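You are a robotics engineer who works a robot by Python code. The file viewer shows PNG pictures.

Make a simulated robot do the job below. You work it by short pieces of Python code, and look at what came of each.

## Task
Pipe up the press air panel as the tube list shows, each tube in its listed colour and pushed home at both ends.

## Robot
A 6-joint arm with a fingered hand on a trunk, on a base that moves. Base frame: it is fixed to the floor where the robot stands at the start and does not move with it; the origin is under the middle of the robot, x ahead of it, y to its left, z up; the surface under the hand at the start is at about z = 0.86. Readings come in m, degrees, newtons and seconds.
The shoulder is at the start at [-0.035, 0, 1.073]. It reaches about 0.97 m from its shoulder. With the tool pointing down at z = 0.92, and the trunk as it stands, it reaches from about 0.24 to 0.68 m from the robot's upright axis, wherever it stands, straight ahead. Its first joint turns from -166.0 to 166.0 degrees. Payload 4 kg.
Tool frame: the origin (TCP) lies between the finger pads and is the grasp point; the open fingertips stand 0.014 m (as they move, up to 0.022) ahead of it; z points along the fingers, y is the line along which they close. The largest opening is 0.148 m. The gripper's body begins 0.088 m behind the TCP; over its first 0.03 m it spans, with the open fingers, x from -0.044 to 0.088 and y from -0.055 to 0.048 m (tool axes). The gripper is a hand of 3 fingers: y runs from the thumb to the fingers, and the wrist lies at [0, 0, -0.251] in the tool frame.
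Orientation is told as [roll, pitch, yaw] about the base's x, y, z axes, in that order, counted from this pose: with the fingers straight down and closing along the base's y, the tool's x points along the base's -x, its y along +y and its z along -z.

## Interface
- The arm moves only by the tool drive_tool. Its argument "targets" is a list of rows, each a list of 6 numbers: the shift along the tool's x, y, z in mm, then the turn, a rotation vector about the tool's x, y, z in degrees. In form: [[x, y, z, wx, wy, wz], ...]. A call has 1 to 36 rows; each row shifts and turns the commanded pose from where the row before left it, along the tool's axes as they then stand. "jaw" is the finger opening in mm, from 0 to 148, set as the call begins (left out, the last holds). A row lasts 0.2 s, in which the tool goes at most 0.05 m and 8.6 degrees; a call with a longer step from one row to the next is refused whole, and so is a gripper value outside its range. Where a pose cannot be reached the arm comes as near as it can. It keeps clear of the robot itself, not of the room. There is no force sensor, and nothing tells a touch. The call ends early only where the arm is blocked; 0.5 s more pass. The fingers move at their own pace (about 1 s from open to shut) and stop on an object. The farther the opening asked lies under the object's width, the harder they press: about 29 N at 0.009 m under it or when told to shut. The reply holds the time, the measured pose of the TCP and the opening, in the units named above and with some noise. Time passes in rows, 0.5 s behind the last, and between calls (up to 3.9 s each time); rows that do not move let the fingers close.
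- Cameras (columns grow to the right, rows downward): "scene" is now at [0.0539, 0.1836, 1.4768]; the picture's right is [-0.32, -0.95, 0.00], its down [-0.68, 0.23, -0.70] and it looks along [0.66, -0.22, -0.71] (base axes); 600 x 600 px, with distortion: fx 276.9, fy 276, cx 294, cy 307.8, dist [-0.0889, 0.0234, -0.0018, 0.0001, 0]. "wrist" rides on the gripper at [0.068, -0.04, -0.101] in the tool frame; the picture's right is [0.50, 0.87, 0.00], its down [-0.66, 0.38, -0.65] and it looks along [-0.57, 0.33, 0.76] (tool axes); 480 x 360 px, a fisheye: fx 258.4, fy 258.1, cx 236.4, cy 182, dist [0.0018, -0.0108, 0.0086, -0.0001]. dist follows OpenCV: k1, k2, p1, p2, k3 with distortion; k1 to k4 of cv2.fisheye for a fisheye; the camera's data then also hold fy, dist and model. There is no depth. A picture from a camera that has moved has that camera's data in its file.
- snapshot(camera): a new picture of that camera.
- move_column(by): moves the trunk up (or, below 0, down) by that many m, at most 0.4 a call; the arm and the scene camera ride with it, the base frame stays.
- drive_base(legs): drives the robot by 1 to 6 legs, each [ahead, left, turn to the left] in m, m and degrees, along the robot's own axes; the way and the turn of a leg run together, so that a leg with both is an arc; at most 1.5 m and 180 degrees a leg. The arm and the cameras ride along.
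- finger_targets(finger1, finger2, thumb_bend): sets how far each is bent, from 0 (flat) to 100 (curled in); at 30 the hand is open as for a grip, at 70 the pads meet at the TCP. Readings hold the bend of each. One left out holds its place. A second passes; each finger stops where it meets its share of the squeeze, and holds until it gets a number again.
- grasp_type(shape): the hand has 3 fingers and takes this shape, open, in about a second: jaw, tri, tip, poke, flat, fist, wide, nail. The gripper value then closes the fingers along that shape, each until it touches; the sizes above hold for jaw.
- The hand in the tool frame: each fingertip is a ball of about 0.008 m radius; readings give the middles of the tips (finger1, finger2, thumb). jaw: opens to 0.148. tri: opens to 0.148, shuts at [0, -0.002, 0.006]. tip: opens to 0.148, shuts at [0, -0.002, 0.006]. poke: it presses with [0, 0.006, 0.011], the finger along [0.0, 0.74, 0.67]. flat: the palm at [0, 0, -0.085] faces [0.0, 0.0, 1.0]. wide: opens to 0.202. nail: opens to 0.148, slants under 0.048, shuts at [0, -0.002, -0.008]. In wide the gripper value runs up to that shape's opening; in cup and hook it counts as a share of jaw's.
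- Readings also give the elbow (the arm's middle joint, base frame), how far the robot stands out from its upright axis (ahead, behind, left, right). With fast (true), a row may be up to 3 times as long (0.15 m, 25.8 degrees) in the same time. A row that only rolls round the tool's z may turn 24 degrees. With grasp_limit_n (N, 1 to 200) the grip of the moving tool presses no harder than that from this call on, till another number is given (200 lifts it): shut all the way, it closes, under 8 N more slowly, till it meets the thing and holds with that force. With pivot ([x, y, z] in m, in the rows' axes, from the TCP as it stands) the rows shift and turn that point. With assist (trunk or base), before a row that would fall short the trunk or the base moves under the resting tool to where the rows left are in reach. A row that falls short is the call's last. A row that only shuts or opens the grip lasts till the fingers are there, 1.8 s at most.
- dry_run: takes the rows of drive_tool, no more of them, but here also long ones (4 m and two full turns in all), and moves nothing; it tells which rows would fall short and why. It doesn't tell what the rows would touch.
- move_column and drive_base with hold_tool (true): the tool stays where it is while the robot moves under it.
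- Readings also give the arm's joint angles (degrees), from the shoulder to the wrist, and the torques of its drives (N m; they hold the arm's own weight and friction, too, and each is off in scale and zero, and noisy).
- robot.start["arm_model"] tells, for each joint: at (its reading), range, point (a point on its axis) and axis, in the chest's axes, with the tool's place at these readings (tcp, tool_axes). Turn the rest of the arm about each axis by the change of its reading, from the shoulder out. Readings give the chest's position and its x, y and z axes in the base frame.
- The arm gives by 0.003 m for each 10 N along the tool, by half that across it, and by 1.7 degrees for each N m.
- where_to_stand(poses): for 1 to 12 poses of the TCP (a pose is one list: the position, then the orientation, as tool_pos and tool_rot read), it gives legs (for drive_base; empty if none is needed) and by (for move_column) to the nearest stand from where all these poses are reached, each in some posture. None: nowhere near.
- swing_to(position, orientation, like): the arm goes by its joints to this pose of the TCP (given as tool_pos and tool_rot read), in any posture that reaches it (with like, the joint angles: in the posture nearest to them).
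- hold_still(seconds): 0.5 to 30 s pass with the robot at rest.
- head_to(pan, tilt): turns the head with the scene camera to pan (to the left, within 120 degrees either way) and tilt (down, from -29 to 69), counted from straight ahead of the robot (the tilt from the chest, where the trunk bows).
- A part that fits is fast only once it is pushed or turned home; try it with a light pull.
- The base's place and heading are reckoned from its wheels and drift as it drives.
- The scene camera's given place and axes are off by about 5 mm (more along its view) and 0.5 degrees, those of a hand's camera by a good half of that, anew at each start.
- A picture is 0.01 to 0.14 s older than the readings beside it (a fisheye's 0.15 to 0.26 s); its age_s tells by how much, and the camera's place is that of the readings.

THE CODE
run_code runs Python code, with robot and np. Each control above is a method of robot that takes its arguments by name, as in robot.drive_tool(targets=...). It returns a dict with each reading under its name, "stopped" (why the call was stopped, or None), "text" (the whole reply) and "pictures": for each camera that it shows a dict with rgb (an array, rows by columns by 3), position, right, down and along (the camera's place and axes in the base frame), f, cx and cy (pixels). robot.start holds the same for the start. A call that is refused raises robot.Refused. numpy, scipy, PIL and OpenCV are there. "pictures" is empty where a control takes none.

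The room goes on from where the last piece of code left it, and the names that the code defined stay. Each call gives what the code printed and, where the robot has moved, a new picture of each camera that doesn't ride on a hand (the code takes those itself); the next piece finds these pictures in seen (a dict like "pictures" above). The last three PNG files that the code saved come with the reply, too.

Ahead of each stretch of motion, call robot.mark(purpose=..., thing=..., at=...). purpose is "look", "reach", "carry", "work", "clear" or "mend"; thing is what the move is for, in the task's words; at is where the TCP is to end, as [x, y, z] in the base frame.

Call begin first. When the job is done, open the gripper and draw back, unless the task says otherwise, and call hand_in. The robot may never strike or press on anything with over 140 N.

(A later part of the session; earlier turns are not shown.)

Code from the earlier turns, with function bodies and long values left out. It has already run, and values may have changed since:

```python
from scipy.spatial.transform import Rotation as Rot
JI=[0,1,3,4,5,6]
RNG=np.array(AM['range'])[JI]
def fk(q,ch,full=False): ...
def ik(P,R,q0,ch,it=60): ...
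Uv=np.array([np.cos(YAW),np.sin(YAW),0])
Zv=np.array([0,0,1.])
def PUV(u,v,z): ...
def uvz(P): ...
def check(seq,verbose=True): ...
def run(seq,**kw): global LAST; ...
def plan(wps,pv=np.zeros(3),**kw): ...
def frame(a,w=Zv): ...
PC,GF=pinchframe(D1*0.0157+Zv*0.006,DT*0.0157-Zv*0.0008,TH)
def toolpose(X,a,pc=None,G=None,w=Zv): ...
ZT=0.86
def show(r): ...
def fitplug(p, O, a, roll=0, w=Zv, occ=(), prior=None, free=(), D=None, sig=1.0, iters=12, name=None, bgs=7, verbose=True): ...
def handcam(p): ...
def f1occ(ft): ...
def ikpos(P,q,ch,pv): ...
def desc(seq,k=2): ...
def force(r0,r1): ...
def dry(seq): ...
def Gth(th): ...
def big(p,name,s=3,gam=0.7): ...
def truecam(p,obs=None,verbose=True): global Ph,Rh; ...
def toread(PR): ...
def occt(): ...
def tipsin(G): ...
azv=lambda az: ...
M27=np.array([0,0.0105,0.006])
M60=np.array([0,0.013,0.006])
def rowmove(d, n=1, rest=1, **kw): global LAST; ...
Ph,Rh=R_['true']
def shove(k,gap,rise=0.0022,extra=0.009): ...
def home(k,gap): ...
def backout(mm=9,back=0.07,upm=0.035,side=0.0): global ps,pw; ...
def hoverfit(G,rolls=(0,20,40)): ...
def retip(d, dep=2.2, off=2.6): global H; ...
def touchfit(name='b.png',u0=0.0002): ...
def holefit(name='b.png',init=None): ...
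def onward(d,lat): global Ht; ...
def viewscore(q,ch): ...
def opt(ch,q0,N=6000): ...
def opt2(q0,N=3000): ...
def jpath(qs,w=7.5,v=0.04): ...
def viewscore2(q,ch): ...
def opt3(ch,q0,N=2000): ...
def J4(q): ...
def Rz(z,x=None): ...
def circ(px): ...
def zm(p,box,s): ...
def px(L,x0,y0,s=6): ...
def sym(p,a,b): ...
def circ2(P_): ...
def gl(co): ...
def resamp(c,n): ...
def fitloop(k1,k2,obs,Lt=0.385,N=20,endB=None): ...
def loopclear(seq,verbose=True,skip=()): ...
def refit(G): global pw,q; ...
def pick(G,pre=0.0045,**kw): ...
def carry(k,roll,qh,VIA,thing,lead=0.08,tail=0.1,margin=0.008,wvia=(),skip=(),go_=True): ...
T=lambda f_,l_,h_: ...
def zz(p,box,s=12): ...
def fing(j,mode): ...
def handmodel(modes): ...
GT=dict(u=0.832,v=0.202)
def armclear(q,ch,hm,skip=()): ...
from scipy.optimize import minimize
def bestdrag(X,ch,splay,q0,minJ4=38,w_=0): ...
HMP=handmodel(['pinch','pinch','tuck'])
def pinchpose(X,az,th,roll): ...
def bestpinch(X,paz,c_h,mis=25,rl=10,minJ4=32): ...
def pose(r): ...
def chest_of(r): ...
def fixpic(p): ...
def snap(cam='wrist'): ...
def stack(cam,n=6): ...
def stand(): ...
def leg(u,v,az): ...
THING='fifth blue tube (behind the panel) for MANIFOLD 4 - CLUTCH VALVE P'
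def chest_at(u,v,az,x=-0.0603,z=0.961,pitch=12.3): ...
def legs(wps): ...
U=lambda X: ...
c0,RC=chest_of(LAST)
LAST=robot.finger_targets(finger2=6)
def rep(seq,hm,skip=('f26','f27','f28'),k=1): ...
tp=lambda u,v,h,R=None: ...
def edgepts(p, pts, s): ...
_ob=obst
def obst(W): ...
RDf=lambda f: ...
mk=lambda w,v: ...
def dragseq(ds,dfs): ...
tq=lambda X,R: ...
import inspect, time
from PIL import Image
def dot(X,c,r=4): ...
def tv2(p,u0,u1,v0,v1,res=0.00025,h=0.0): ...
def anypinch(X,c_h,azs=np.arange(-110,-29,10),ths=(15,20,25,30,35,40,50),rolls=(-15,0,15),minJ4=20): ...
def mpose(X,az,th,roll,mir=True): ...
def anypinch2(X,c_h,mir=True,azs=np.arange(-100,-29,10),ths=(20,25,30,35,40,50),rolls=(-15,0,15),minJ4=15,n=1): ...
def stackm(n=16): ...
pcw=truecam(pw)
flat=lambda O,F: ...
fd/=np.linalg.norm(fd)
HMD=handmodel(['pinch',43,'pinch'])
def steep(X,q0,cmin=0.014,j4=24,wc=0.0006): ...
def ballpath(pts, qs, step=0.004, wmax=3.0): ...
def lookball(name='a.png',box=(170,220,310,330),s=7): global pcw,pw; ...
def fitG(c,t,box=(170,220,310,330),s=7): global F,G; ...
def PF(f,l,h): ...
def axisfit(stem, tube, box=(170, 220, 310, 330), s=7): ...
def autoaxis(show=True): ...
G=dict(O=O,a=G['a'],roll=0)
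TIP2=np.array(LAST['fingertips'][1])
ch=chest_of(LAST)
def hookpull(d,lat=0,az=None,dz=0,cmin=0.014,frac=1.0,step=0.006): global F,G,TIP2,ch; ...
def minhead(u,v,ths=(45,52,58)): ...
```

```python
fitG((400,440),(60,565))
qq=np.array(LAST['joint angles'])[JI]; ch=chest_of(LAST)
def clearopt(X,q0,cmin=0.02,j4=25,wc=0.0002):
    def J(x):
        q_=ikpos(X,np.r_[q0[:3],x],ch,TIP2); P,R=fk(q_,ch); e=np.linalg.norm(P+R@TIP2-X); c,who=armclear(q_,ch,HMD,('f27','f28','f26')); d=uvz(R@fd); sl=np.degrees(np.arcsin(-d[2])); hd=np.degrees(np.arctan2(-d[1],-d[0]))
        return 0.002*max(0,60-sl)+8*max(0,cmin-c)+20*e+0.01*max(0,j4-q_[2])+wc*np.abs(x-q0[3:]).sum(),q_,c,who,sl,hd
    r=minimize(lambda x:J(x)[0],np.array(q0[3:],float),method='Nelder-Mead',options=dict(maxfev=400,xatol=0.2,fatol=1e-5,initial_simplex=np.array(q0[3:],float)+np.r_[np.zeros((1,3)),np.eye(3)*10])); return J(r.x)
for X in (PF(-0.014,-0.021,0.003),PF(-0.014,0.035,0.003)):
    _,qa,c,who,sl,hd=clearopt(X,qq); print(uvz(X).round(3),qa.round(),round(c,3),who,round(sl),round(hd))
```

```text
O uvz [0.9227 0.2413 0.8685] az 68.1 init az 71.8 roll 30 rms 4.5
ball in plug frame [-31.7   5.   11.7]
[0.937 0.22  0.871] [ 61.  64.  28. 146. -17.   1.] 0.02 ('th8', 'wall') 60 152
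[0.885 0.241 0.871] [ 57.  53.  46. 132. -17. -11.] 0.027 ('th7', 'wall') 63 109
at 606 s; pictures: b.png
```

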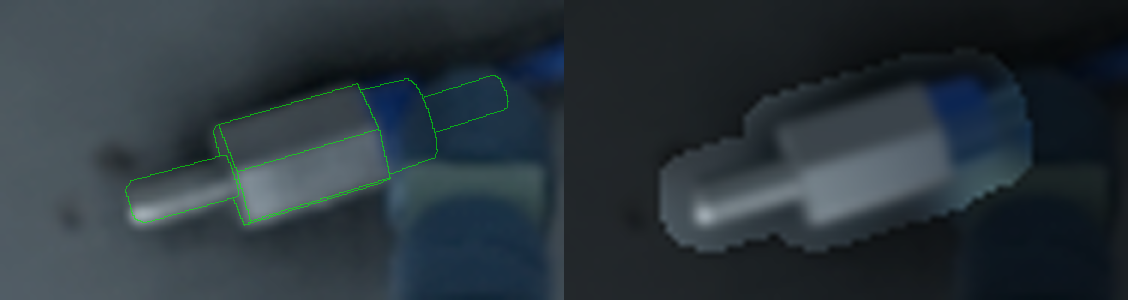

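```python
G['a']=azv(70); F=frame(G['a'])
piv=G['O']-F[:,0]*0.16
def arc(deg,f=-0.005,l=-0.0175,h=0.003):
    X=piv+Rot.from_rotvec(Zv*np.radians(deg)).apply(PF(f,l,h)-piv); return X
Xs=[PF(-0.031,0.003,0.020),PF(-0.016,-0.012,0.0205),PF(-0.008,-0.022,0.011),PF(-0.005,-0.0225,0.003),arc(5),arc(10),arc(15),arc(19)]
_,qa,c,who,sl,hd=clearopt(Xs[3],qq,cmin=0.016,j4=22); print(qa.round(),c,sl,hd)
Ws=[qq[3:]*.6+qa[3:]*.4,qq[3:]*.15+qa[3:]*.85,qa[3:],qa[3:]]; qb=qa
for X in Xs[4:]:
    def J(x):
        q_=ikpos(X,np.r_[qb[:3],x],ch,TIP2); P,R=fk(q_,ch); e=np.linalg.norm(P+R@TIP2-X); c,who=armclear(q_,ch,HMD,('f27','f28','f26')); d=uvz(R@fd); eff=np.degrees(np.arctan2(-d[2],-(d[0]*np.cos(np.radians(168))+d[1]*np.sin(np.radians(168)))))
        return -0.002*min(eff,80)+8*max(0,0.018-c)+20*e+0.01*max(0,25-q_[2])+0.0004*np.abs(x-qb[3:]).sum(),q_,c,eff
    r=minimize(lambda x:J(x)[0],qb[3:],method='Nelder-Mead',options=dict(maxfev=300,xatol=0.2,fatol=1e-5,initial_simplex=qb[3:]+np.r_[np.zeros((1,3)),np.eye(3)*8])); _,qb,c,eff=J(r.x); Ws.append(qb[3:]); print(uvz(X).round(3),qb.round(),round(c,3),round(eff))
sq=ballpath(Xs,Ws,step=0.009,wmax=4); m=rep(sq,HMD)
```

```text
[ 60.  64.  27. 146. -18.   2.] 0.016038437668324464 60.01149072658886 153.33421408387076
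[0.925 0.236 0.871] [ 58.  63.  25. 145. -26.  -4.] 0.018 68
[0.912 0.241 0.871] [ 57.  62.  26. 145. -28. -11.] 0.018 72
[0.899 0.244 0.871] [ 56.  62.  26. 145. -31. -18.] 0.018 77
[0.888 0.246 0.871] [ 56.  60.  29. 144. -32. -20.] 0.023 80
[0.908 0.213 0.884] [ 59.  59.  34. 134. -17. -10.] 0.016 ('th7', 'wall') 
[0.909 0.212 0.887] [ 59.  59.  34. 136. -18.  -9.] 0.02 ('th7', 'wall') 
[0.91  0.212 0.89 ] [ 60.  59.  33. 138. -18.  -7.] 0.024 ('th7', 'wall') 
[0.915 0.214 0.89 ] [ 60.  60.  32. 140. -18.  -6.] 0.023 ('th7', 'wall') 
[0.92  0.217 0.89 ] [ 60.  60.  31. 142. -18.  -4.] 0.023 ('th7', 'wall') 
[0.924 0.219 0.89 ] [ 60.  61.  30. 143. -18.  -3.] 0.023 ('th8', 'wall') 
[0.929 0.221 0.89 ] [ 60.  61.  29. 145. -19.  -1.] 0.023 ('th8', 'wall') 
[0.935 0.223 0.885] [ 60.  62.  28. 146. -19.  -0.] 0.02 ('th8', 'wall') 
[0.941 0.225 0.88 ] [ 60.  64.  26. 147. -19.   1.] 0.017 ('th8', 'wall') 
[0.943 0.228 0.872] [ 60.  64.  25. 147. -19.   1.] 0.015 ('th8', 'wall') 
[0.937 0.23  0.873] [ 59.  64.  25. 146. -21.  -1.] 0.016 ('th8', 'wall') 
[0.931 0.233 0.873] [ 59.  64.  24. 146. -24.  -3.] 0.016 ('th7', 'wall') 
[0.926 0.235 0.873] [ 58.  64.  23. 146. -26.  -5.] 0.017 ('th7', 'wall') 
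[0.919 0.237 0.873] [ 58.  63.  24. 146. -28.  -9.] 0.017 ('th7', 'wall') 
[0.913 0.24  0.873] [ 57.  63.  25. 145. -29. -12.] 0.017 ('th6', 'wall') 
[0.906 0.241 0.873] [ 57.  63.  25. 145. -30. -15.] 0.017 ('th6', 'wall') 
[0.9   0.243 0.873] [ 56.  63.  25. 145. -32. -19.] 0.017 ('th6', 'wall') 
[0.895 0.244 0.873] [ 56.  62.  26. 145. -32. -20.] 0.019 ('th6', 'wall') 
[0.889 0.245 0.873] [ 56.  61.  27. 145. -32. -21.] 0.022 ('th6', 'wall')
at 606 s; pictures: none, as the robot has not moved
```

```python
sq=[(P+Zv*0.0006,R) for P,R in sq]
if dry(sq):
    robot.mark(purpose='work',thing=THING,at=sq[-1][0].round(3).tolist()); run(sq+[sq[-1]]); lookball(box=(150,220,330,350),s=6)
```

```text
t 610.3 err mm [-1.4 -0.5  0.6] deg 0.51 q [56.3, 60.8, 0.0, 27.5, 145.9, -32.4, -21.4]
ball [0.8889 0.2458 0.8718] [-0.0931, 0.0546, -0.0106] F [ 2.9 -1.4 -1.3]
at 610 s; pictures: scene, a.png
```

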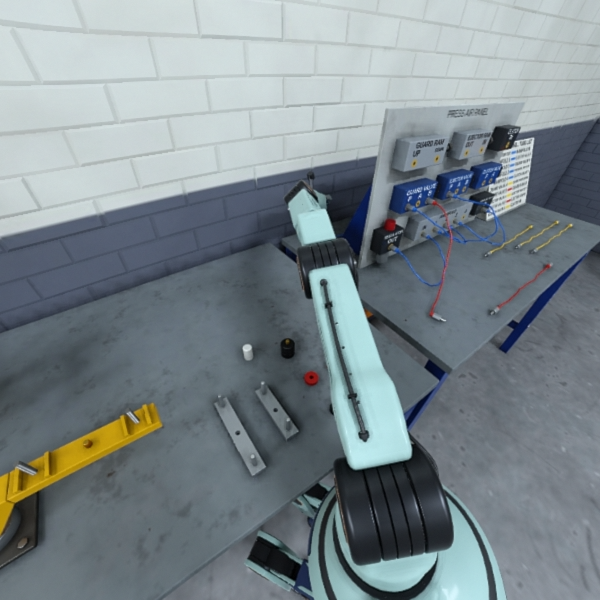

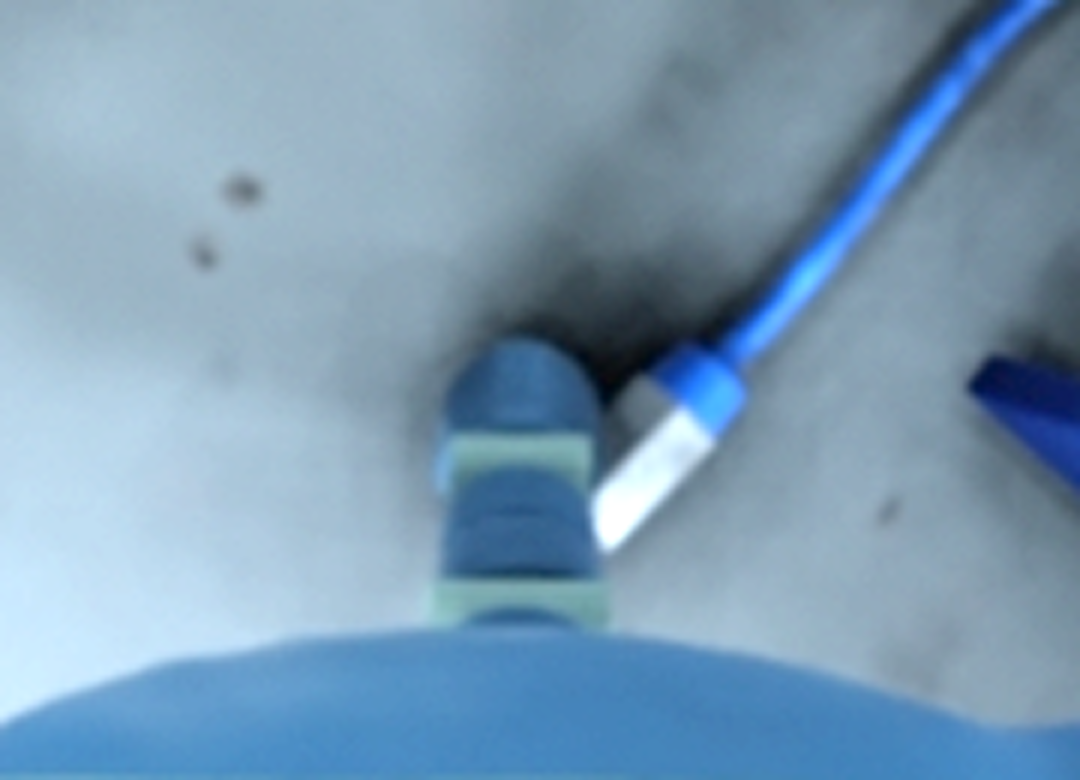

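```python
Image.fromarray(tv2(pcw,.79,.95,.05,.32,res=0.0003,h=0.007)).save('a.png')
```

```text
at 610 s; pictures: a.png
```

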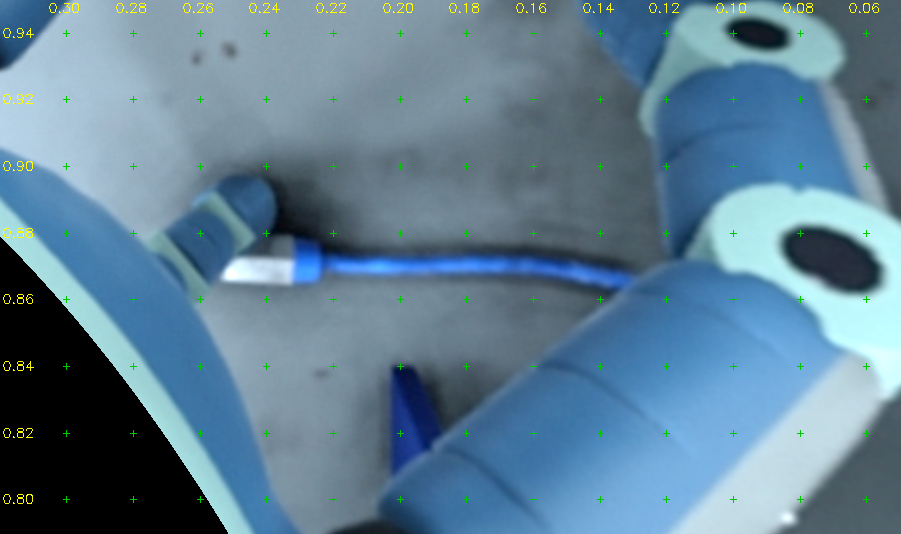

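```python
GT['u']=0.838; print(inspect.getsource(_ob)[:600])
G=dict(O=PUV(.872,.251,ZT+.0075),a=azv(88),roll=30); F=frame(G['a']); ch=chest_of(LAST)
SKP=('f15','f16','f17','f18','f25','f26','f27','f28','f14','f24')
for az,th in ((-85,55),(-82,55),(-80,52),(-80,48),(-78,45)):
    P,R=pinchpose(PF(-0.010,0,0.001),az,th,0); q_,e=ik(P,R,[52,58,36,135,-55,78],ch,100); print(az,th,q_.round(),round(e,4),armclear(q_,ch,HMP,SKP))
print(M60,M27,PC,HMP[2])
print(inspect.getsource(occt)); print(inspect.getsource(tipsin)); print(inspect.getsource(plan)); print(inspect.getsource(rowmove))
```

```text
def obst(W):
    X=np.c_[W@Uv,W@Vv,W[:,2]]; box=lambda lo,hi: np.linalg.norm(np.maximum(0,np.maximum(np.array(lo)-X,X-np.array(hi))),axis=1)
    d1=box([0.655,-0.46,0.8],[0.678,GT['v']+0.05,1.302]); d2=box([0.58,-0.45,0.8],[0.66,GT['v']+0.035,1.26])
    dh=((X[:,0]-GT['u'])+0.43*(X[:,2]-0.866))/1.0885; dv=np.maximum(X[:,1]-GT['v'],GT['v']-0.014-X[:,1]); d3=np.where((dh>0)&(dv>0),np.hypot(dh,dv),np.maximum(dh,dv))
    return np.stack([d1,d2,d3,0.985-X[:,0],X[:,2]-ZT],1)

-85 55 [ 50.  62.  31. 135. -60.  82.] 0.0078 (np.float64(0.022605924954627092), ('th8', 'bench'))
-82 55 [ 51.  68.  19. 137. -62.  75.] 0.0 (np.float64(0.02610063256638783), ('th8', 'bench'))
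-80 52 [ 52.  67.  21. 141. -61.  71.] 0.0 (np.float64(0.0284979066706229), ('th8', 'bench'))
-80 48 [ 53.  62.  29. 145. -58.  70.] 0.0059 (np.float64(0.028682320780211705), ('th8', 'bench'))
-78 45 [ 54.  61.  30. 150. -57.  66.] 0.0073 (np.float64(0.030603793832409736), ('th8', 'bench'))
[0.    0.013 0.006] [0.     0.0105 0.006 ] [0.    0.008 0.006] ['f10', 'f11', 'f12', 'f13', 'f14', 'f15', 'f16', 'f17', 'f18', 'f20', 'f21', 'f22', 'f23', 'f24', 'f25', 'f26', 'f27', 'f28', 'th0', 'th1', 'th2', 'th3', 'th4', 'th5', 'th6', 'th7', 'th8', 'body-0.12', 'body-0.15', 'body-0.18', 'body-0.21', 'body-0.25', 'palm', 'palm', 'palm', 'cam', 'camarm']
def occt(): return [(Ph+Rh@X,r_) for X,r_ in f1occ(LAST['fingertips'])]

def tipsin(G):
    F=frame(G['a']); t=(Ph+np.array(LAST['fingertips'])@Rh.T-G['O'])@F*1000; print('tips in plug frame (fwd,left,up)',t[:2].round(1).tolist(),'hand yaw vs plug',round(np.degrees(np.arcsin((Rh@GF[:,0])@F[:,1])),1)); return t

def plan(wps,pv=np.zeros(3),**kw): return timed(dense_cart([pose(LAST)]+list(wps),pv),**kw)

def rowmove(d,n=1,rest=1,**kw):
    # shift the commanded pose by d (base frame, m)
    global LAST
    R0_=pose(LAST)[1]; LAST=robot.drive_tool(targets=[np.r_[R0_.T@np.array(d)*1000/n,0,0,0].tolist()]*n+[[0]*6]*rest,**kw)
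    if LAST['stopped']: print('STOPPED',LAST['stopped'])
at 610 s; pictures: none, as the robot has not moved
```

```python
AZP,THP=-75,52
P,R=pinchpose(PF(-0.010,0,0.001),AZP,THP,0); q_,e=ik(P,R,[52,58,36,135,-55,78],ch,200); print(q_.round(),e)
Ph_=P-R[:,2]*0.012+Zv*0.03; qh_,e=ik(Ph_,R,q_,ch,200); print(qh_.round(),e)
qq=np.array(LAST['joint angles'])[JI]; P0,R0_=pose(LAST)
q1_,e=ik(P0+Zv*0.028-Uv*0.004,R0_,qq,ch,200); print(q1_.round(),e)
qm=(q1_+qh_)/2; qm=ikpos(PUV(.895,.255,ZT+0.085),qm,ch,PC); print(qm.round())
sq=jpath([q1_,qm,qh_],w=7.5,v=0.03); sq[-1]=(Ph_,R)
HM34=handmodel(['pinch','pinch','pinch'])
for nm,hm_ in (('splayed',HMD),('pinch',HM34)):
    qx=qq.copy()
    for P_,R_ in sq:
        qx,e=ik(P_,R_,qx,ch); c,who=armclear(qx,ch,hm_); print(nm,uvz(P_).round(3),qx.round(),round(c,3),who)
print(dry(sq))
```

```text
[ 53.  59.  36. 139. -50.  73.] 1.010637669052097e-07
[ 53.  56.  37. 141. -52.  71.] 9.029328052338082e-08
[ 57.  59.  26. 149. -34. -25.] 2.9807906385266717e-07
[ 53.  52.  40. 145. -43.  23.]
splayed [0.941 0.213 0.969] [ 57.  60.  27. 148. -32. -24.] 0.024 ('th6', 'wall')
splayed [0.938 0.215 0.99 ] [ 57.  59.  27. 149. -34. -26.] 0.027 ('th6', 'wall')
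splayed [0.931 0.225 0.988] [ 56.  57.  30. 149. -36. -18.] 0.033 ('th4', 'wall')
splayed [0.924 0.234 0.98 ] [ 56.  55.  33. 148. -38.  -9.] 0.038 ('th4', 'wall')
splayed [0.917 0.243 0.971] [ 55.  54.  35. 147. -39.  -1.] 0.033 ('f28', 'bench')
splayed [0.91  0.25  0.964] [ 54.  53.  38. 146. -41.   8.] 0.029 ('f28', 'bench')
splayed [0.903 0.256 0.958] [ 54.  52.  39. 146. -42.  16.] 0.027 ('f28', 'bench')
splayed [0.898 0.258 0.955] [ 53.  52.  40. 145. -44.  24.] 0.028 ('f28', 'bench')
splayed [0.893 0.258 0.952] [ 53.  52.  40. 144. -45.  32.] 0.03 ('f28', 'bench')
splayed [0.888 0.258 0.948] [ 53.  52.  40. 143. -47.  40.] 0.031 ('f28', 'bench')
splayed [0.884 0.257 0.943] [ 53.  53.  39. 143. -48.  48.] 0.032 ('f28', 'bench')
splayed [0.879 0.255 0.936] [ 53.  53.  39. 142. -49.  55.] 0.032 ('f28', 'bench')
splayed [0.874 0.252 0.928] [ 53.  54.  38. 141. -51.  63.] 0.031 ('f28', 'bench')
splayed [0.871 0.25  0.921] [ 53.  55.  37. 141. -52.  69.] 0.03 ('f28', 'bench')
splayed [0.87  0.248 0.919] [ 53.  56.  37. 141. -52.  71.] 0.029 ('f28', 'bench')
pinch [0.941 0.213 0.969] [ 57.  60.  27. 148. -32. -24.] 0.024 ('th6', 'wall')
pinch [0.938 0.215 0.99 ] [ 57.  59.  27. 149. -34. -26.] 0.027 ('th6', 'wall')
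pinch [0.931 0.225 0.988] [ 56.  57.  30. 149. -36. -18.] 0.033 ('th4', 'wall')
pinch [0.924 0.234 0.98 ] [ 56.  55.  33. 148. -38.  -9.] 0.038 ('th4', 'wall')
pinch [0.917 0.243 0.971] [ 55.  54.  35. 147. -39.  -1.] 0.044 ('th4', 'wall')
pinch [0.91  0.25  0.964] [ 54.  53.  38. 146. -41.   8.] 0.051 ('th4', 'wall')
pinch [0.903 0.256 0.958] [ 54.  52.  39. 146. -42.  16.] 0.059 ('th4', 'wall')
pinch [0.898 0.258 0.955] [ 53.  52.  40. 145. -44.  24.] 0.066 ('th4', 'wall')
pinch [0.893 0.258 0.952] [ 53.  52.  40. 144. -45.  32.] 0.064 ('f15', 'gusset')
pinch [0.888 0.258 0.948] [ 53.  52.  40. 143. -47.  40.] 0.061 ('f16', 'gusset')
pinch [0.884 0.257 0.943] [ 53.  53.  39. 143. -48.  48.] 0.059 ('f17', 'gusset')
pinch [0.879 0.255 0.936] [ 53.  53.  39. 142. -49.  55.] 0.055 ('f17', 'gusset')
pinch [0.874 0.252 0.928] [ 53.  54.  38. 141. -51.  63.] 0.049 ('f18', 'gusset')
pinch [0.871 0.25  0.921] [ 53.  55.  37. 141. -52.  69.] 0.045 ('f18', 'gusset')
pinch [0.87  0.248 0.919] [ 53.  56.  37. 141. -52.  71.] 0.043 ('f18', 'gusset')
True
at 610 s; pictures: scene
```

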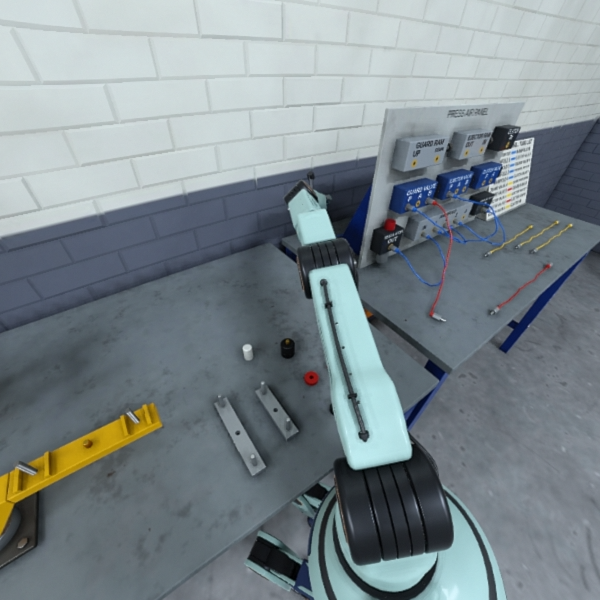

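```python
robot.mark(purpose='reach',thing=THING,at=P.round(3).tolist())
run(sq,jaw=34)
LAST=robot.finger_targets(finger1=61,finger2=61,thumb_bend=100); RB=LAST; show(LAST)
pw=stack('wrist',8); big(pw,'w.png',2); q=truecam(pw)
G=hoverfit(G)
```

```text
t 613.9 err mm [ 0.8  1.5 -0.6] deg 0.47 q [52.4, 56.4, 0.0, 35.5, 140.6, -53.3, 70.5]
615.2 fingers [61.0, 61.0, 100.0] [[0.0212, 0.0128, 0.0065], [-0.0217, 0.0137, 0.0061], [0.0003, 0.0281, -0.0382]] 0.0368
rings [] true-read uvz mm [-0.5 -0.7 -1.3] deg 0.16
O uvz [0.8711 0.2532 0.8684] az 85.4 init az 88.0 roll -13 rms 3.4
tips in plug frame (fwd,left,up) [[-9.2, 21.6, 34.5], [6.0, -18.6, 33.7]] hand yaw vs plug -19.4
at 615 s; pictures: scene, w.png, a.png
```

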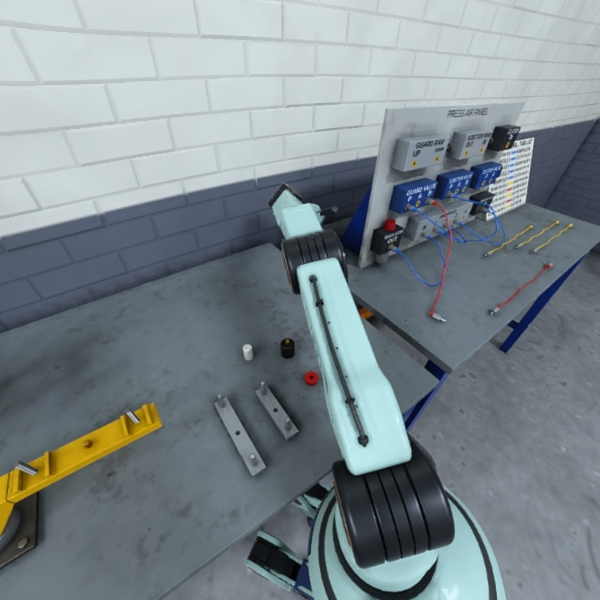

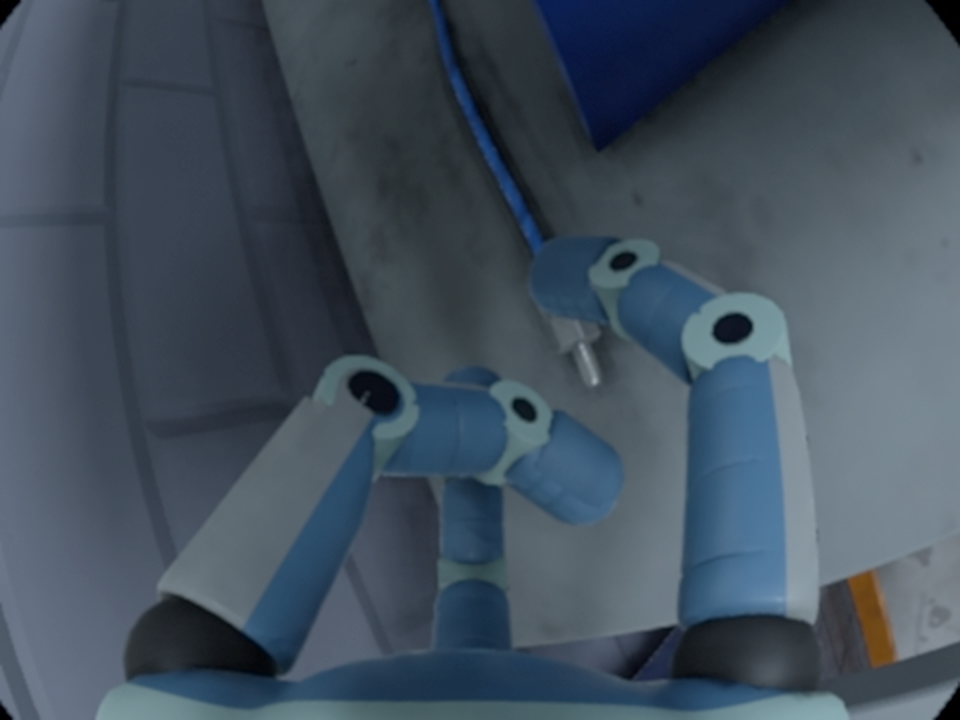

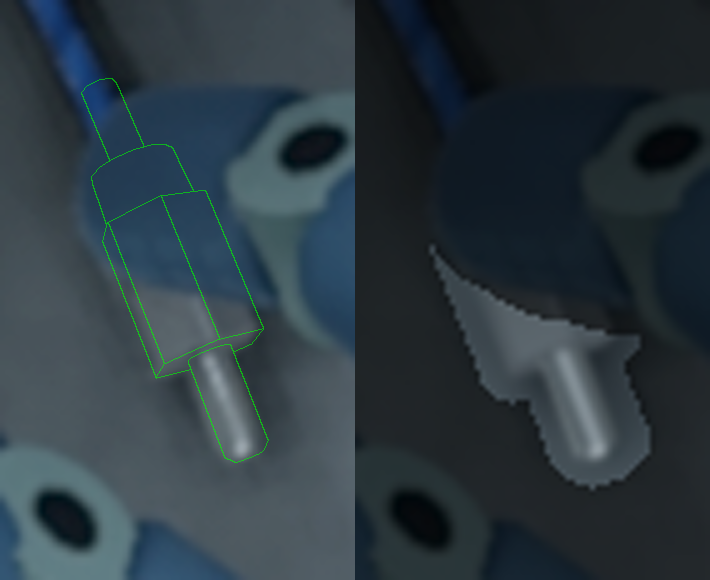

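```python
G['a']=azv(86.5); F=frame(G['a']); ft=np.array(LAST['fingertips']); mid=(ft[0]+ft[1])/2; AZP=-77
def RP(h,f=-0.010,l=0): 
    X=G['O']+F[:,0]*f+F[:,1]*l; X[2]=ZT+h; return toread(toolpose(X,azv(AZP),pc=mid,G=Gth(THP)))
sq=plan([RP(0.022),RP(0.012)],mid,w=6,v=0.016,ramp=1)+[RP(0.0075)]
ch=chest_of(LAST); qx=np.array(LAST['joint angles'])[JI]
qx,e=ik(*sq[-1],qx,ch,100); print(qx.round(),e,armclear(qx,ch,HMP,SKP))
if dry(sq):
    run(sq+[sq[-1]]); print('F',force(RB,LAST)); G,t=refit(G)
```

```text
[ 52.  61.  33. 140. -54.  73.] 1.494164815858626e-07 (np.float64(0.03115401671963894), ('f18', 'gusset'))
t 616.6 err mm [ 0.7 -0.1 -0.4] deg 0.48 q [52.3, 60.7, 0.0, 32.6, 139.6, -53.4, 73.6]
F [-0.2  0.   0.2]
rings [] true-read uvz mm [-2.8 -0.8 -0.7] deg 0.1
O uvz [0.8696 0.2522 0.8681] az 87.0 init az 86.5 roll -15 rms 5.0
tips in plug frame (fwd,left,up) [[-15.6, 20.7, 0.5], [-3.1, -20.4, 0.5]] hand yaw vs plug -15.7
at 617 s; pictures: scene, a.png
```

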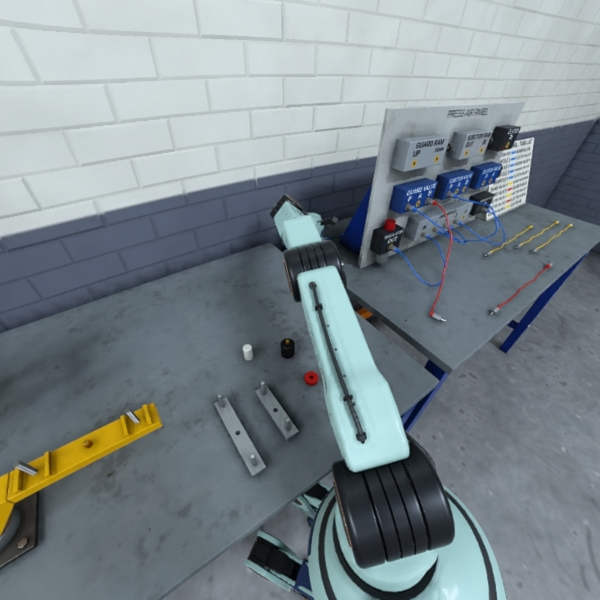

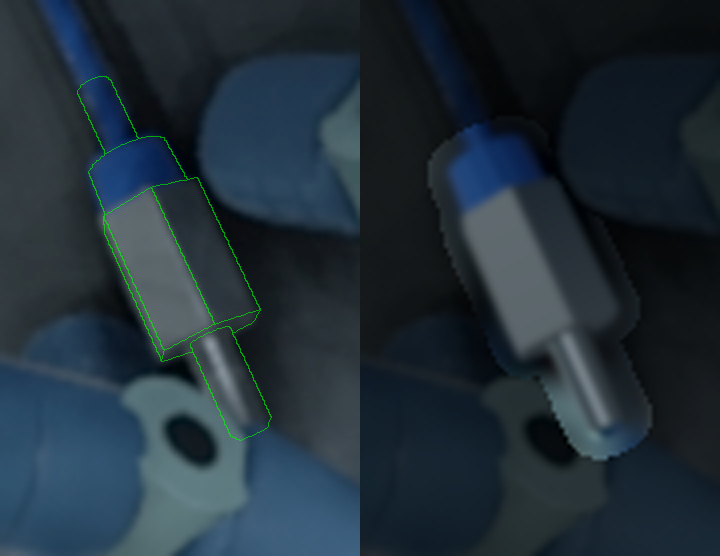

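```python
rowmove(-Zv*0.006+F[:,0]*0.001,n=2,rest=1); f=force(RB,LAST); print(f)
if f[2]>-6: rowmove(-Zv*0.0015,rest=1); f=force(RB,LAST); print(f)
G,t=refit(G)
if abs(t[:2,1].mean())<2.5 and f[2]<-5:
    LAST=robot.finger_targets(finger1=75,finger2=75); show(LAST); ft=np.array(LAST['fingertips'])
    if (ft[0,1]+ft[1,1])/2>0.0038:
        LAST=robot.finger_targets(finger1=75,finger2=75); show(LAST)
    print(force(RB,LAST)); pw=stack('wrist',8); Image.fromarray(zz(pw,(170,100,320,220),7)).save('b.png')
```

```text
[ 0.8  0.4 -9.1]
rings [] true-read uvz mm [-0.3 -2.2  0.6] deg 0.1
O uvz [0.8725 0.2505 0.8683] az 86.1 init az 88.0 roll -16 rms 5.7
tips in plug frame (fwd,left,up) [[-15.0, 21.6, -0.1], [-1.6, -18.2, 0.7]] hand yaw vs plug -16.5
618.6 fingers [65.0, 70.0, 100.0] [[0.0166, 0.0052, 0.0068], [-0.0104, 0.001, 0.0035], [0.0003, 0.0281, -0.0382]] 0.0383
[-0.4  0.3  1.1]
at 619 s; pictures: scene, a.png, b.png
```

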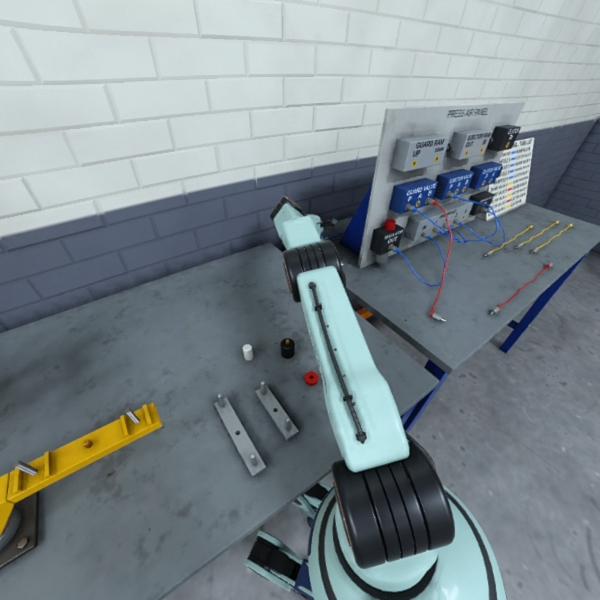

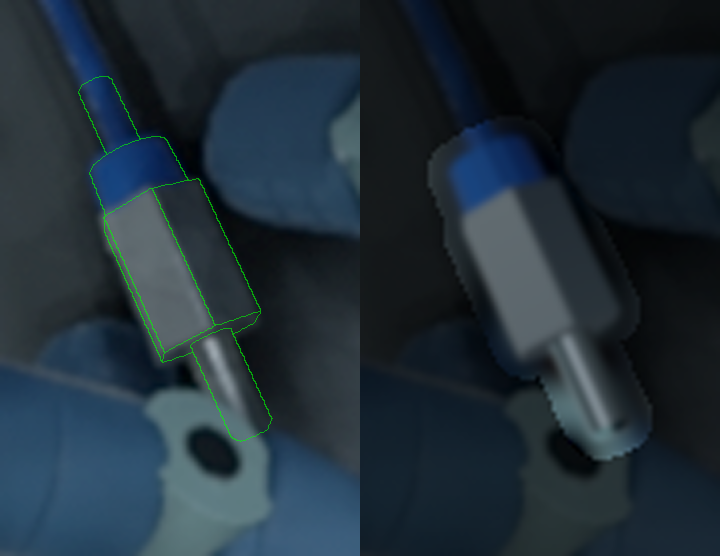

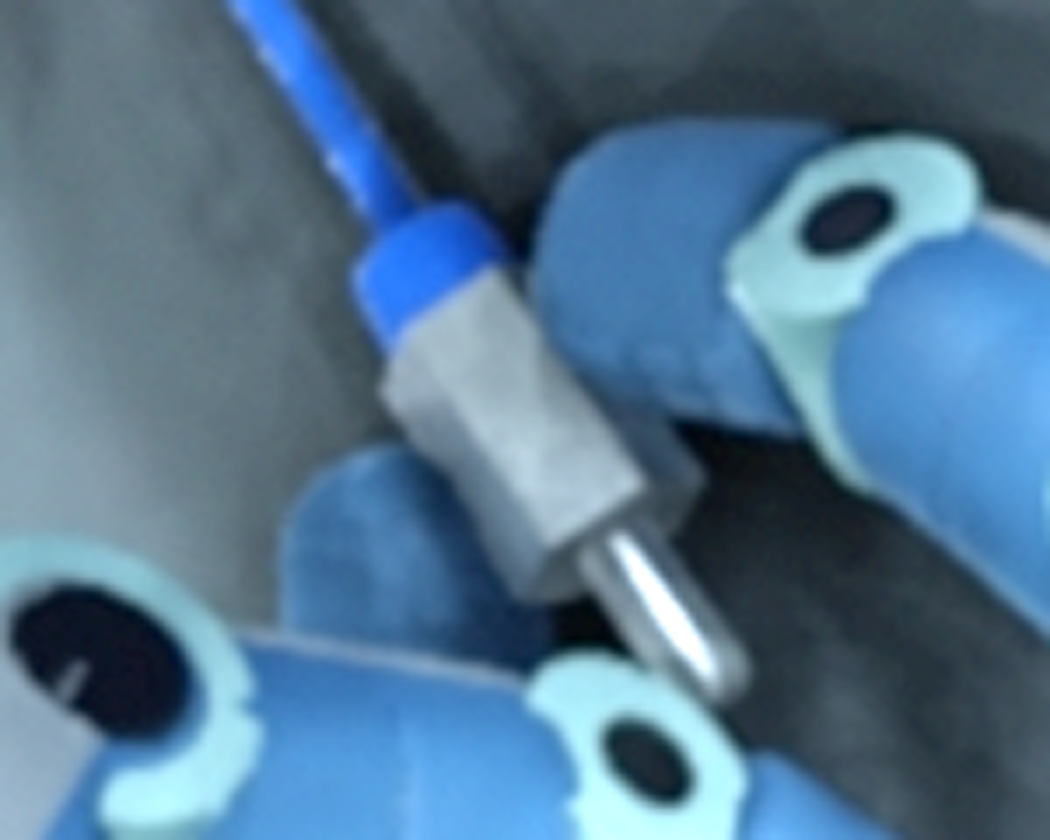

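```python
ft=np.array(LAST['fingertips']); mid=(ft[0]+ft[1])/2; n=ft[1]-ft[0]; print('tip distance',np.linalg.norm(n)); n/=np.linalg.norm(n); hq=handcam(pw); q=truecam(pw)
def prior(O,F_):
    n_=n-F_[:,0]*(n@F_[:,0]); n_/=np.linalg.norm(n_); d=mid-O
    return np.array([d@n_/0.0003,(Rh@F_[:,0])[2]/0.1])
O0=Rh.T@(G['O']-Ph); a0=Rh.T@G['a']; w0=Rh.T@Zv
fs=[fitplug(hq,O0+w0*dz,a0,ro,w=w0,occ=f1occ(ft),prior=prior,verbose=False,bgs=10,iters=8) for ro in (0,20,40) for dz in (0,0.003)]
HRV=min(fs,key=lambda f:f['rms']); HRV=fitplug(hq,HRV['O'],HRV['a'],HRV['roll'],w=w0,occ=f1occ(ft),prior=prior,bgs=10,name='a.png')
print('tips in plug frame',((ft[:2]-HRV['O'])@HRV['F']*1000).round(1),'O world',uvz(Ph+Rh@HRV['O']),'a',uvz(Rh@HRV['a']))
```

```text
tip distance 0.027523262887964424
rings [] true-read uvz mm [-0.6 -0.5  0.1] deg 0.09
fit it 1 x [-0.03 -0.    0.   -0.09 -0.23 -0.12] sd [0.09 0.13 0.16 0.26 0.32 0.42] rms 6.33
tips in plug frame [[-12.1  12.8  -3.3]
 [ -9.5 -14.    2.3]] O world [0.8666 0.249  0.8725] a [-0.121   0.9913 -0.0516]
at 619 s; pictures: a.png
```

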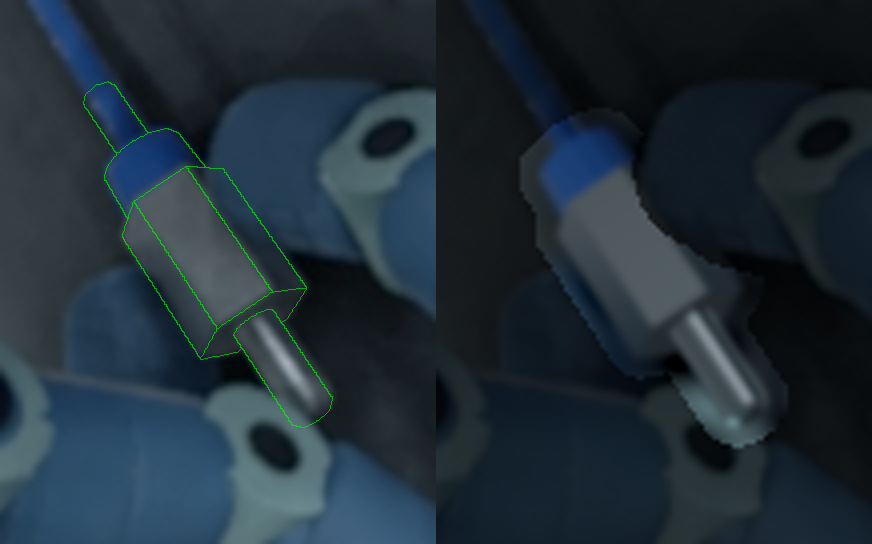

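```python
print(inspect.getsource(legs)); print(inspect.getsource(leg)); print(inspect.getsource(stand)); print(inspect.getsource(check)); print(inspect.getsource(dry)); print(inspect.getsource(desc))
MIDR=mid.copy()
def rp(u,v,h,az,th): return toolpose(PUV(u,v,ZT+h),azv(az),pc=MIDR,G=Gth(th))
ch=chest_of(LAST); qx=np.array(LAST['joint angles'])[JI]; print(stand())
WPS=[rp(.880,.30,.06,-70,55),rp(.885,.37,.19,-62,62),rp(.875,.42,.33,-55,70),rp(.83,.47,.45,-50,75),rp(.75,.60,.51,-47,75),rp(.655,.78,.52,-45.6,75)]
for P,R in WPS:
    qx,e=ik(P,R,qx,ch,200); print(uvz(P).round(3),qx.round(),round(e,4),armclear(qx,ch,HMP,SKP))
c0=chest_at(-0.0015,0.0017,-16.55)
for a in [(.36,-.26,.52,-90,75),(.36,-.24,.40,-90,72),(.365,-.16,.28,-90,66),(.37,-.06,.14,-90,58),(.37,.02,.01,-90,52)]:
    P,R=rp(*a); qx,e=ik(P,R,qx,c0,200); print(a,qx.round(),round(e,4))
```

```text
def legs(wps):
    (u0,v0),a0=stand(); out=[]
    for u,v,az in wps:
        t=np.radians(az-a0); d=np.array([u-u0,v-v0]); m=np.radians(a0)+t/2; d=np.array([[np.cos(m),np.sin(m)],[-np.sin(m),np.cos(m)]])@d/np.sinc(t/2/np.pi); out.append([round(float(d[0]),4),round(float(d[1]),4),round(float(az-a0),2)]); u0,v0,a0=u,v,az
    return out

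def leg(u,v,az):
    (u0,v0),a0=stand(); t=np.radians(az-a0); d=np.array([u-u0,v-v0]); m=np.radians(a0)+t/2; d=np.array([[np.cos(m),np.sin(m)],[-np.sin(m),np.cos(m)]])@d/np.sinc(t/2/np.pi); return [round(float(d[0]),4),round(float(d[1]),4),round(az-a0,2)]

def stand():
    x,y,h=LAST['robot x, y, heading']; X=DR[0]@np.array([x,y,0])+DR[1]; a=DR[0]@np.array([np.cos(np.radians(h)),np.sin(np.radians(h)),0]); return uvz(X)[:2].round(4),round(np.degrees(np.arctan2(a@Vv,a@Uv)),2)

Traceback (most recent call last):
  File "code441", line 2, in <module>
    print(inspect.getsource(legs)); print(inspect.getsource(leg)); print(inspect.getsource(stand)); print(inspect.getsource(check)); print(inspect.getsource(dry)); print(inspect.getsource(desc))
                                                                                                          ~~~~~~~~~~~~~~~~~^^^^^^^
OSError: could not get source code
at 619 s; pictures: none, as the robot has not moved
```

```python
MIDR=mid.copy()
def rp(u,v,h,az,th): return toolpose(PUV(u,v,ZT+h),azv(az),pc=MIDR,G=Gth(th))
ch=chest_of(LAST); qx=np.array(LAST['joint angles'])[JI]; print(stand())
WPS=[rp(.880,.30,.06,-70,55),rp(.885,.37,.19,-62,62),rp(.875,.42,.33,-55,70),rp(.83,.47,.45,-50,75),rp(.75,.60,.51,-47,75),rp(.655,.78,.52,-45.6,75)]
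for P,R in WPS:
    qx,e=ik(P,R,qx,ch,200); print(uvz(P).round(3),qx.round(),round(e,4),armclear(qx,ch,HMP,SKP))
c0=chest_at(-0.0015,0.0017,-16.55)
for a in [(.36,-.26,.52,-90,75),(.36,-.24,.40,-90,72),(.365,-.16,.28,-90,66),(.37,-.06,.14,-90,58),(.37,.02,.01,-90,52)]:
    P,R=rp(*a); qx,e=ik(P,R,qx,c0,200); print(a,qx.round(),round(e,4))
print(RNG)
```

```text
(array([0.201 , 0.7189]), np.float64(27.85))
[0.882 0.303 0.927] [ 48.  48.  52. 132. -46.  80.] 0.0 (np.float64(0.07135258686991763), ('th8', 'bench'))
[0.886 0.374 1.056] [ 44.  33.  61. 126. -44.  79.] 0.0 (np.float64(0.08385192429081026), ('f26', 'wall'))
[0.875 0.425 1.196] [ 42.  22.  62. 125. -44.  72.] 0.0 (np.float64(0.09743716689123207), ('f27', 'wall'))
[0.83  0.475 1.316] [ 40.  10.  62. 128. -45.  63.] 0.0 (np.float64(0.14339801883724923), ('f28', 'wall'))
[0.749 0.605 1.376] [ 23.  -3.  69. 121. -60.  65.] 0.0 (np.float64(0.22418538996432946), ('f28', 'wall'))
[0.654 0.785 1.386] [-15.  -6.  70. 102. -91.  76.] 0.0 (np.float64(0.319557432712564), ('f28', 'wall'))
(0.36, -0.26, 0.52, -90, 75) [-18.  -7.  70. 100. -94.  75.] 0.0
(0.36, -0.24, 0.4, -90, 72) [-20. -10.  92. 104. -92.  94.] 0.0
(0.365, -0.16, 0.28, -90, 66) [-30.  -7. 105. 111. -96. 113.] 0.0
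(0.37, -0.06, 0.14, -90, 58) [-40.   4. 112. 122. -92. 134.] 0.0
(0.37, 0.02, 0.01, -90, 52) [-46.  18. 113. 128. -82. 149.] 0.0
[[-164.  164.]
 [ -84.  118.]
 [   2.  147.]
 [-164.  164.]
 [-115.  115.]
 [-172.  172.]]
at 619 s; pictures: none, as the robot has not moved
```

```python
robot.mark(purpose='carry',thing=THING,at=rp(.37,.02,.01,-90,52)[0].round(3).tolist())
sq=plan(WPS[:1]+[rp(.886,.385,.23,-60,64)],MIDR,w=6,v=0.03)
if dry(sq):
    run(sq); print(LAST['fingertips']); pw=snap('wrist'); big(pw,'w.png',2); q=truecam(pw)
```

```text
t 621.6 err mm [ 0.  -0.5 -0.4] deg 0.11 q [43.4, 30.1, 0.0, 60.5, 126.3, -44.7, 76.3]
[[0.0161, 0.005, 0.0067], [-0.0104, 0.001, 0.0035], [0.0003, 0.0281, -0.0382]]
rings [] true-read uvz mm [-2.2 -0.9  0.9] deg 0.26
at 622 s; pictures: scene, w.png
```

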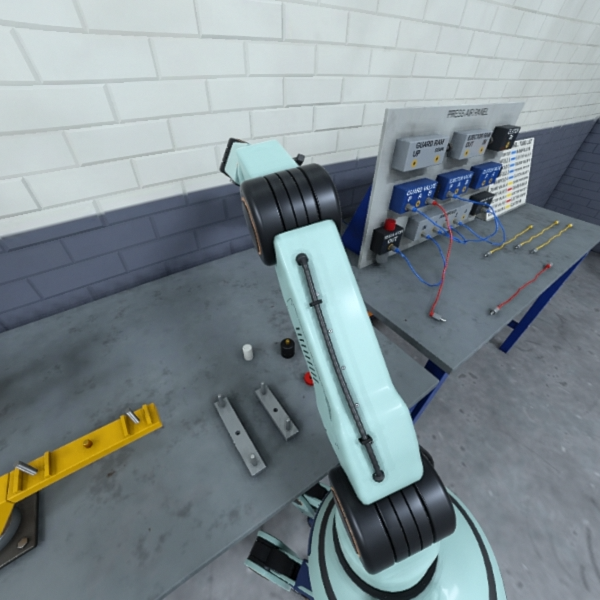

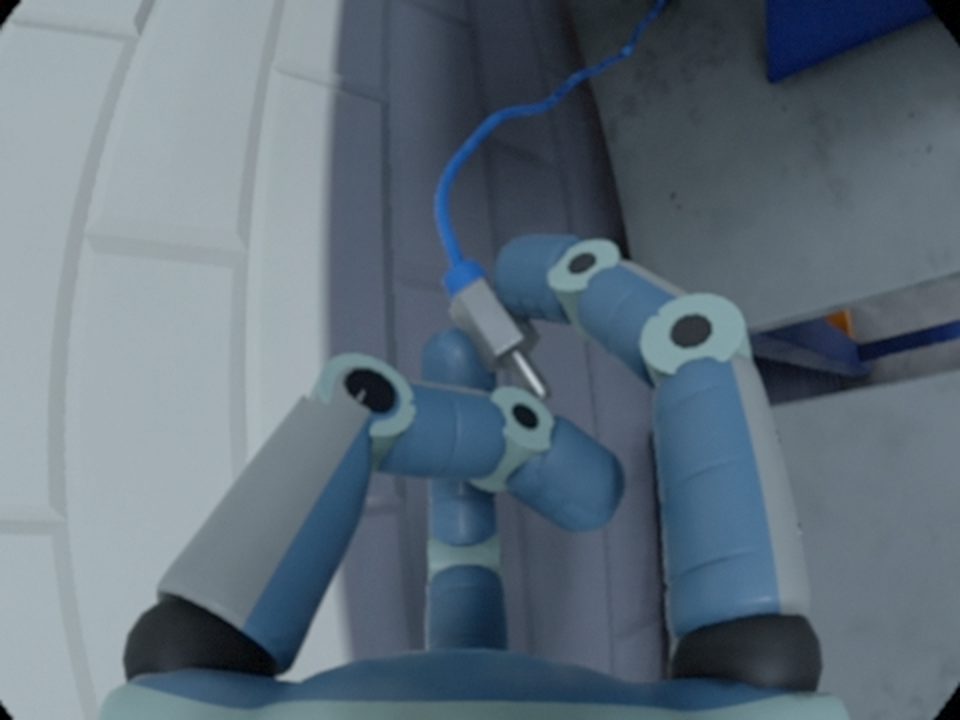

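```python
sq=plan([rp(.878,.42,.34,-55,70),rp(.84,.46,.45,-50,75),rp(.76,.59,.51,-47,75),rp(.66,.775,.52,-45.6,75)],MIDR,w=6,v=0.03)
if dry(sq):
    run(sq); print(LAST['fingertips']); pw=snap('wrist'); big(pw,'w.png',2)
```

```text
t 627.3 err mm [-1.1  1.2  0.3] deg 0.34 q [-13.9, -5.7, 0.0, 69.7, 102.3, -90.7, 75.4]
[[0.0161, 0.005, 0.0067], [-0.0104, 0.001, 0.0035], [0.0003, 0.0281, -0.0382]]
at 627 s; pictures: scene, w.png
```

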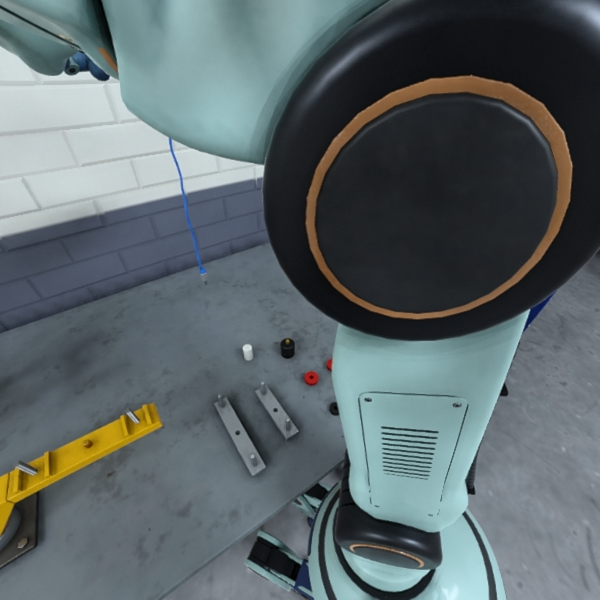

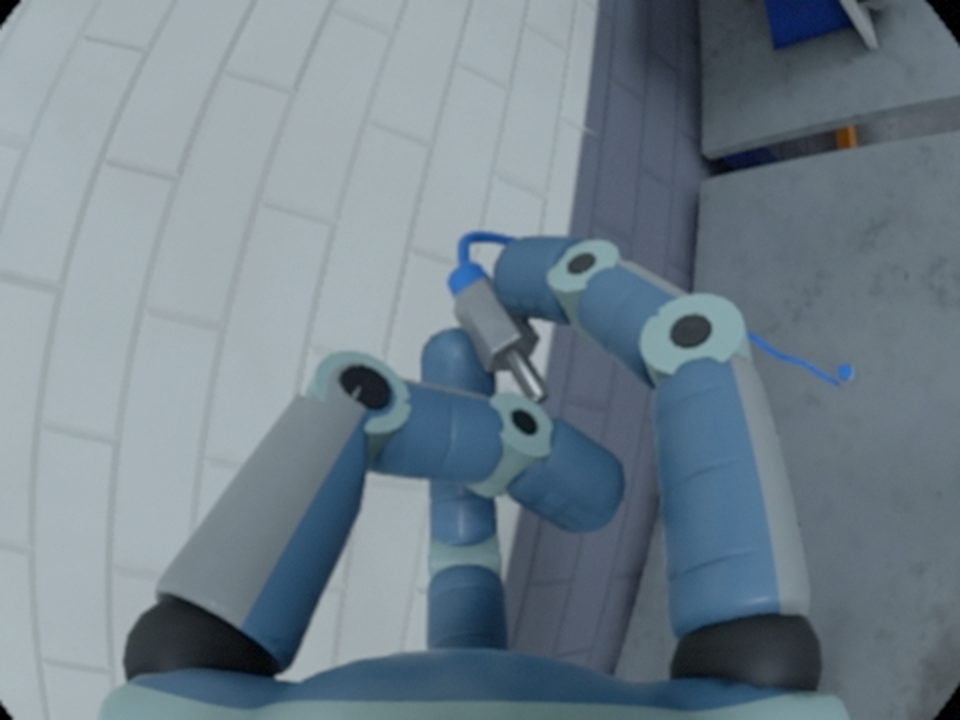

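```python
L=legs([(.09,.735,20),(-.025,.56,0),(-.028,.235,-10),(-.0015,.0017,-16.55)]); print(L)
LAST=robot.drive_base(legs=L); print(LAST['stopped'],stand(),LAST['time'],LAST['fingertips'],LAST['chest position'])
pw=snap('wrist'); big(pw,'w.png',2)
```

```text
[[-0.0951, 0.0598, -7.85], [-0.1444, -0.1531, -20.0], [0.0254, -0.3244, -10.0], [0.0794, -0.2211, -6.55]]
None (array([-0.004 , -0.0017]), np.float64(-16.85)) 639.6 [[0.0161, 0.005, 0.0067], [-0.0104, 0.001, 0.0035], [0.0003, 0.0281, -0.0382]] [-0.0635, 0.0014, 0.9674]
at 640 s; pictures: scene, w.png
```

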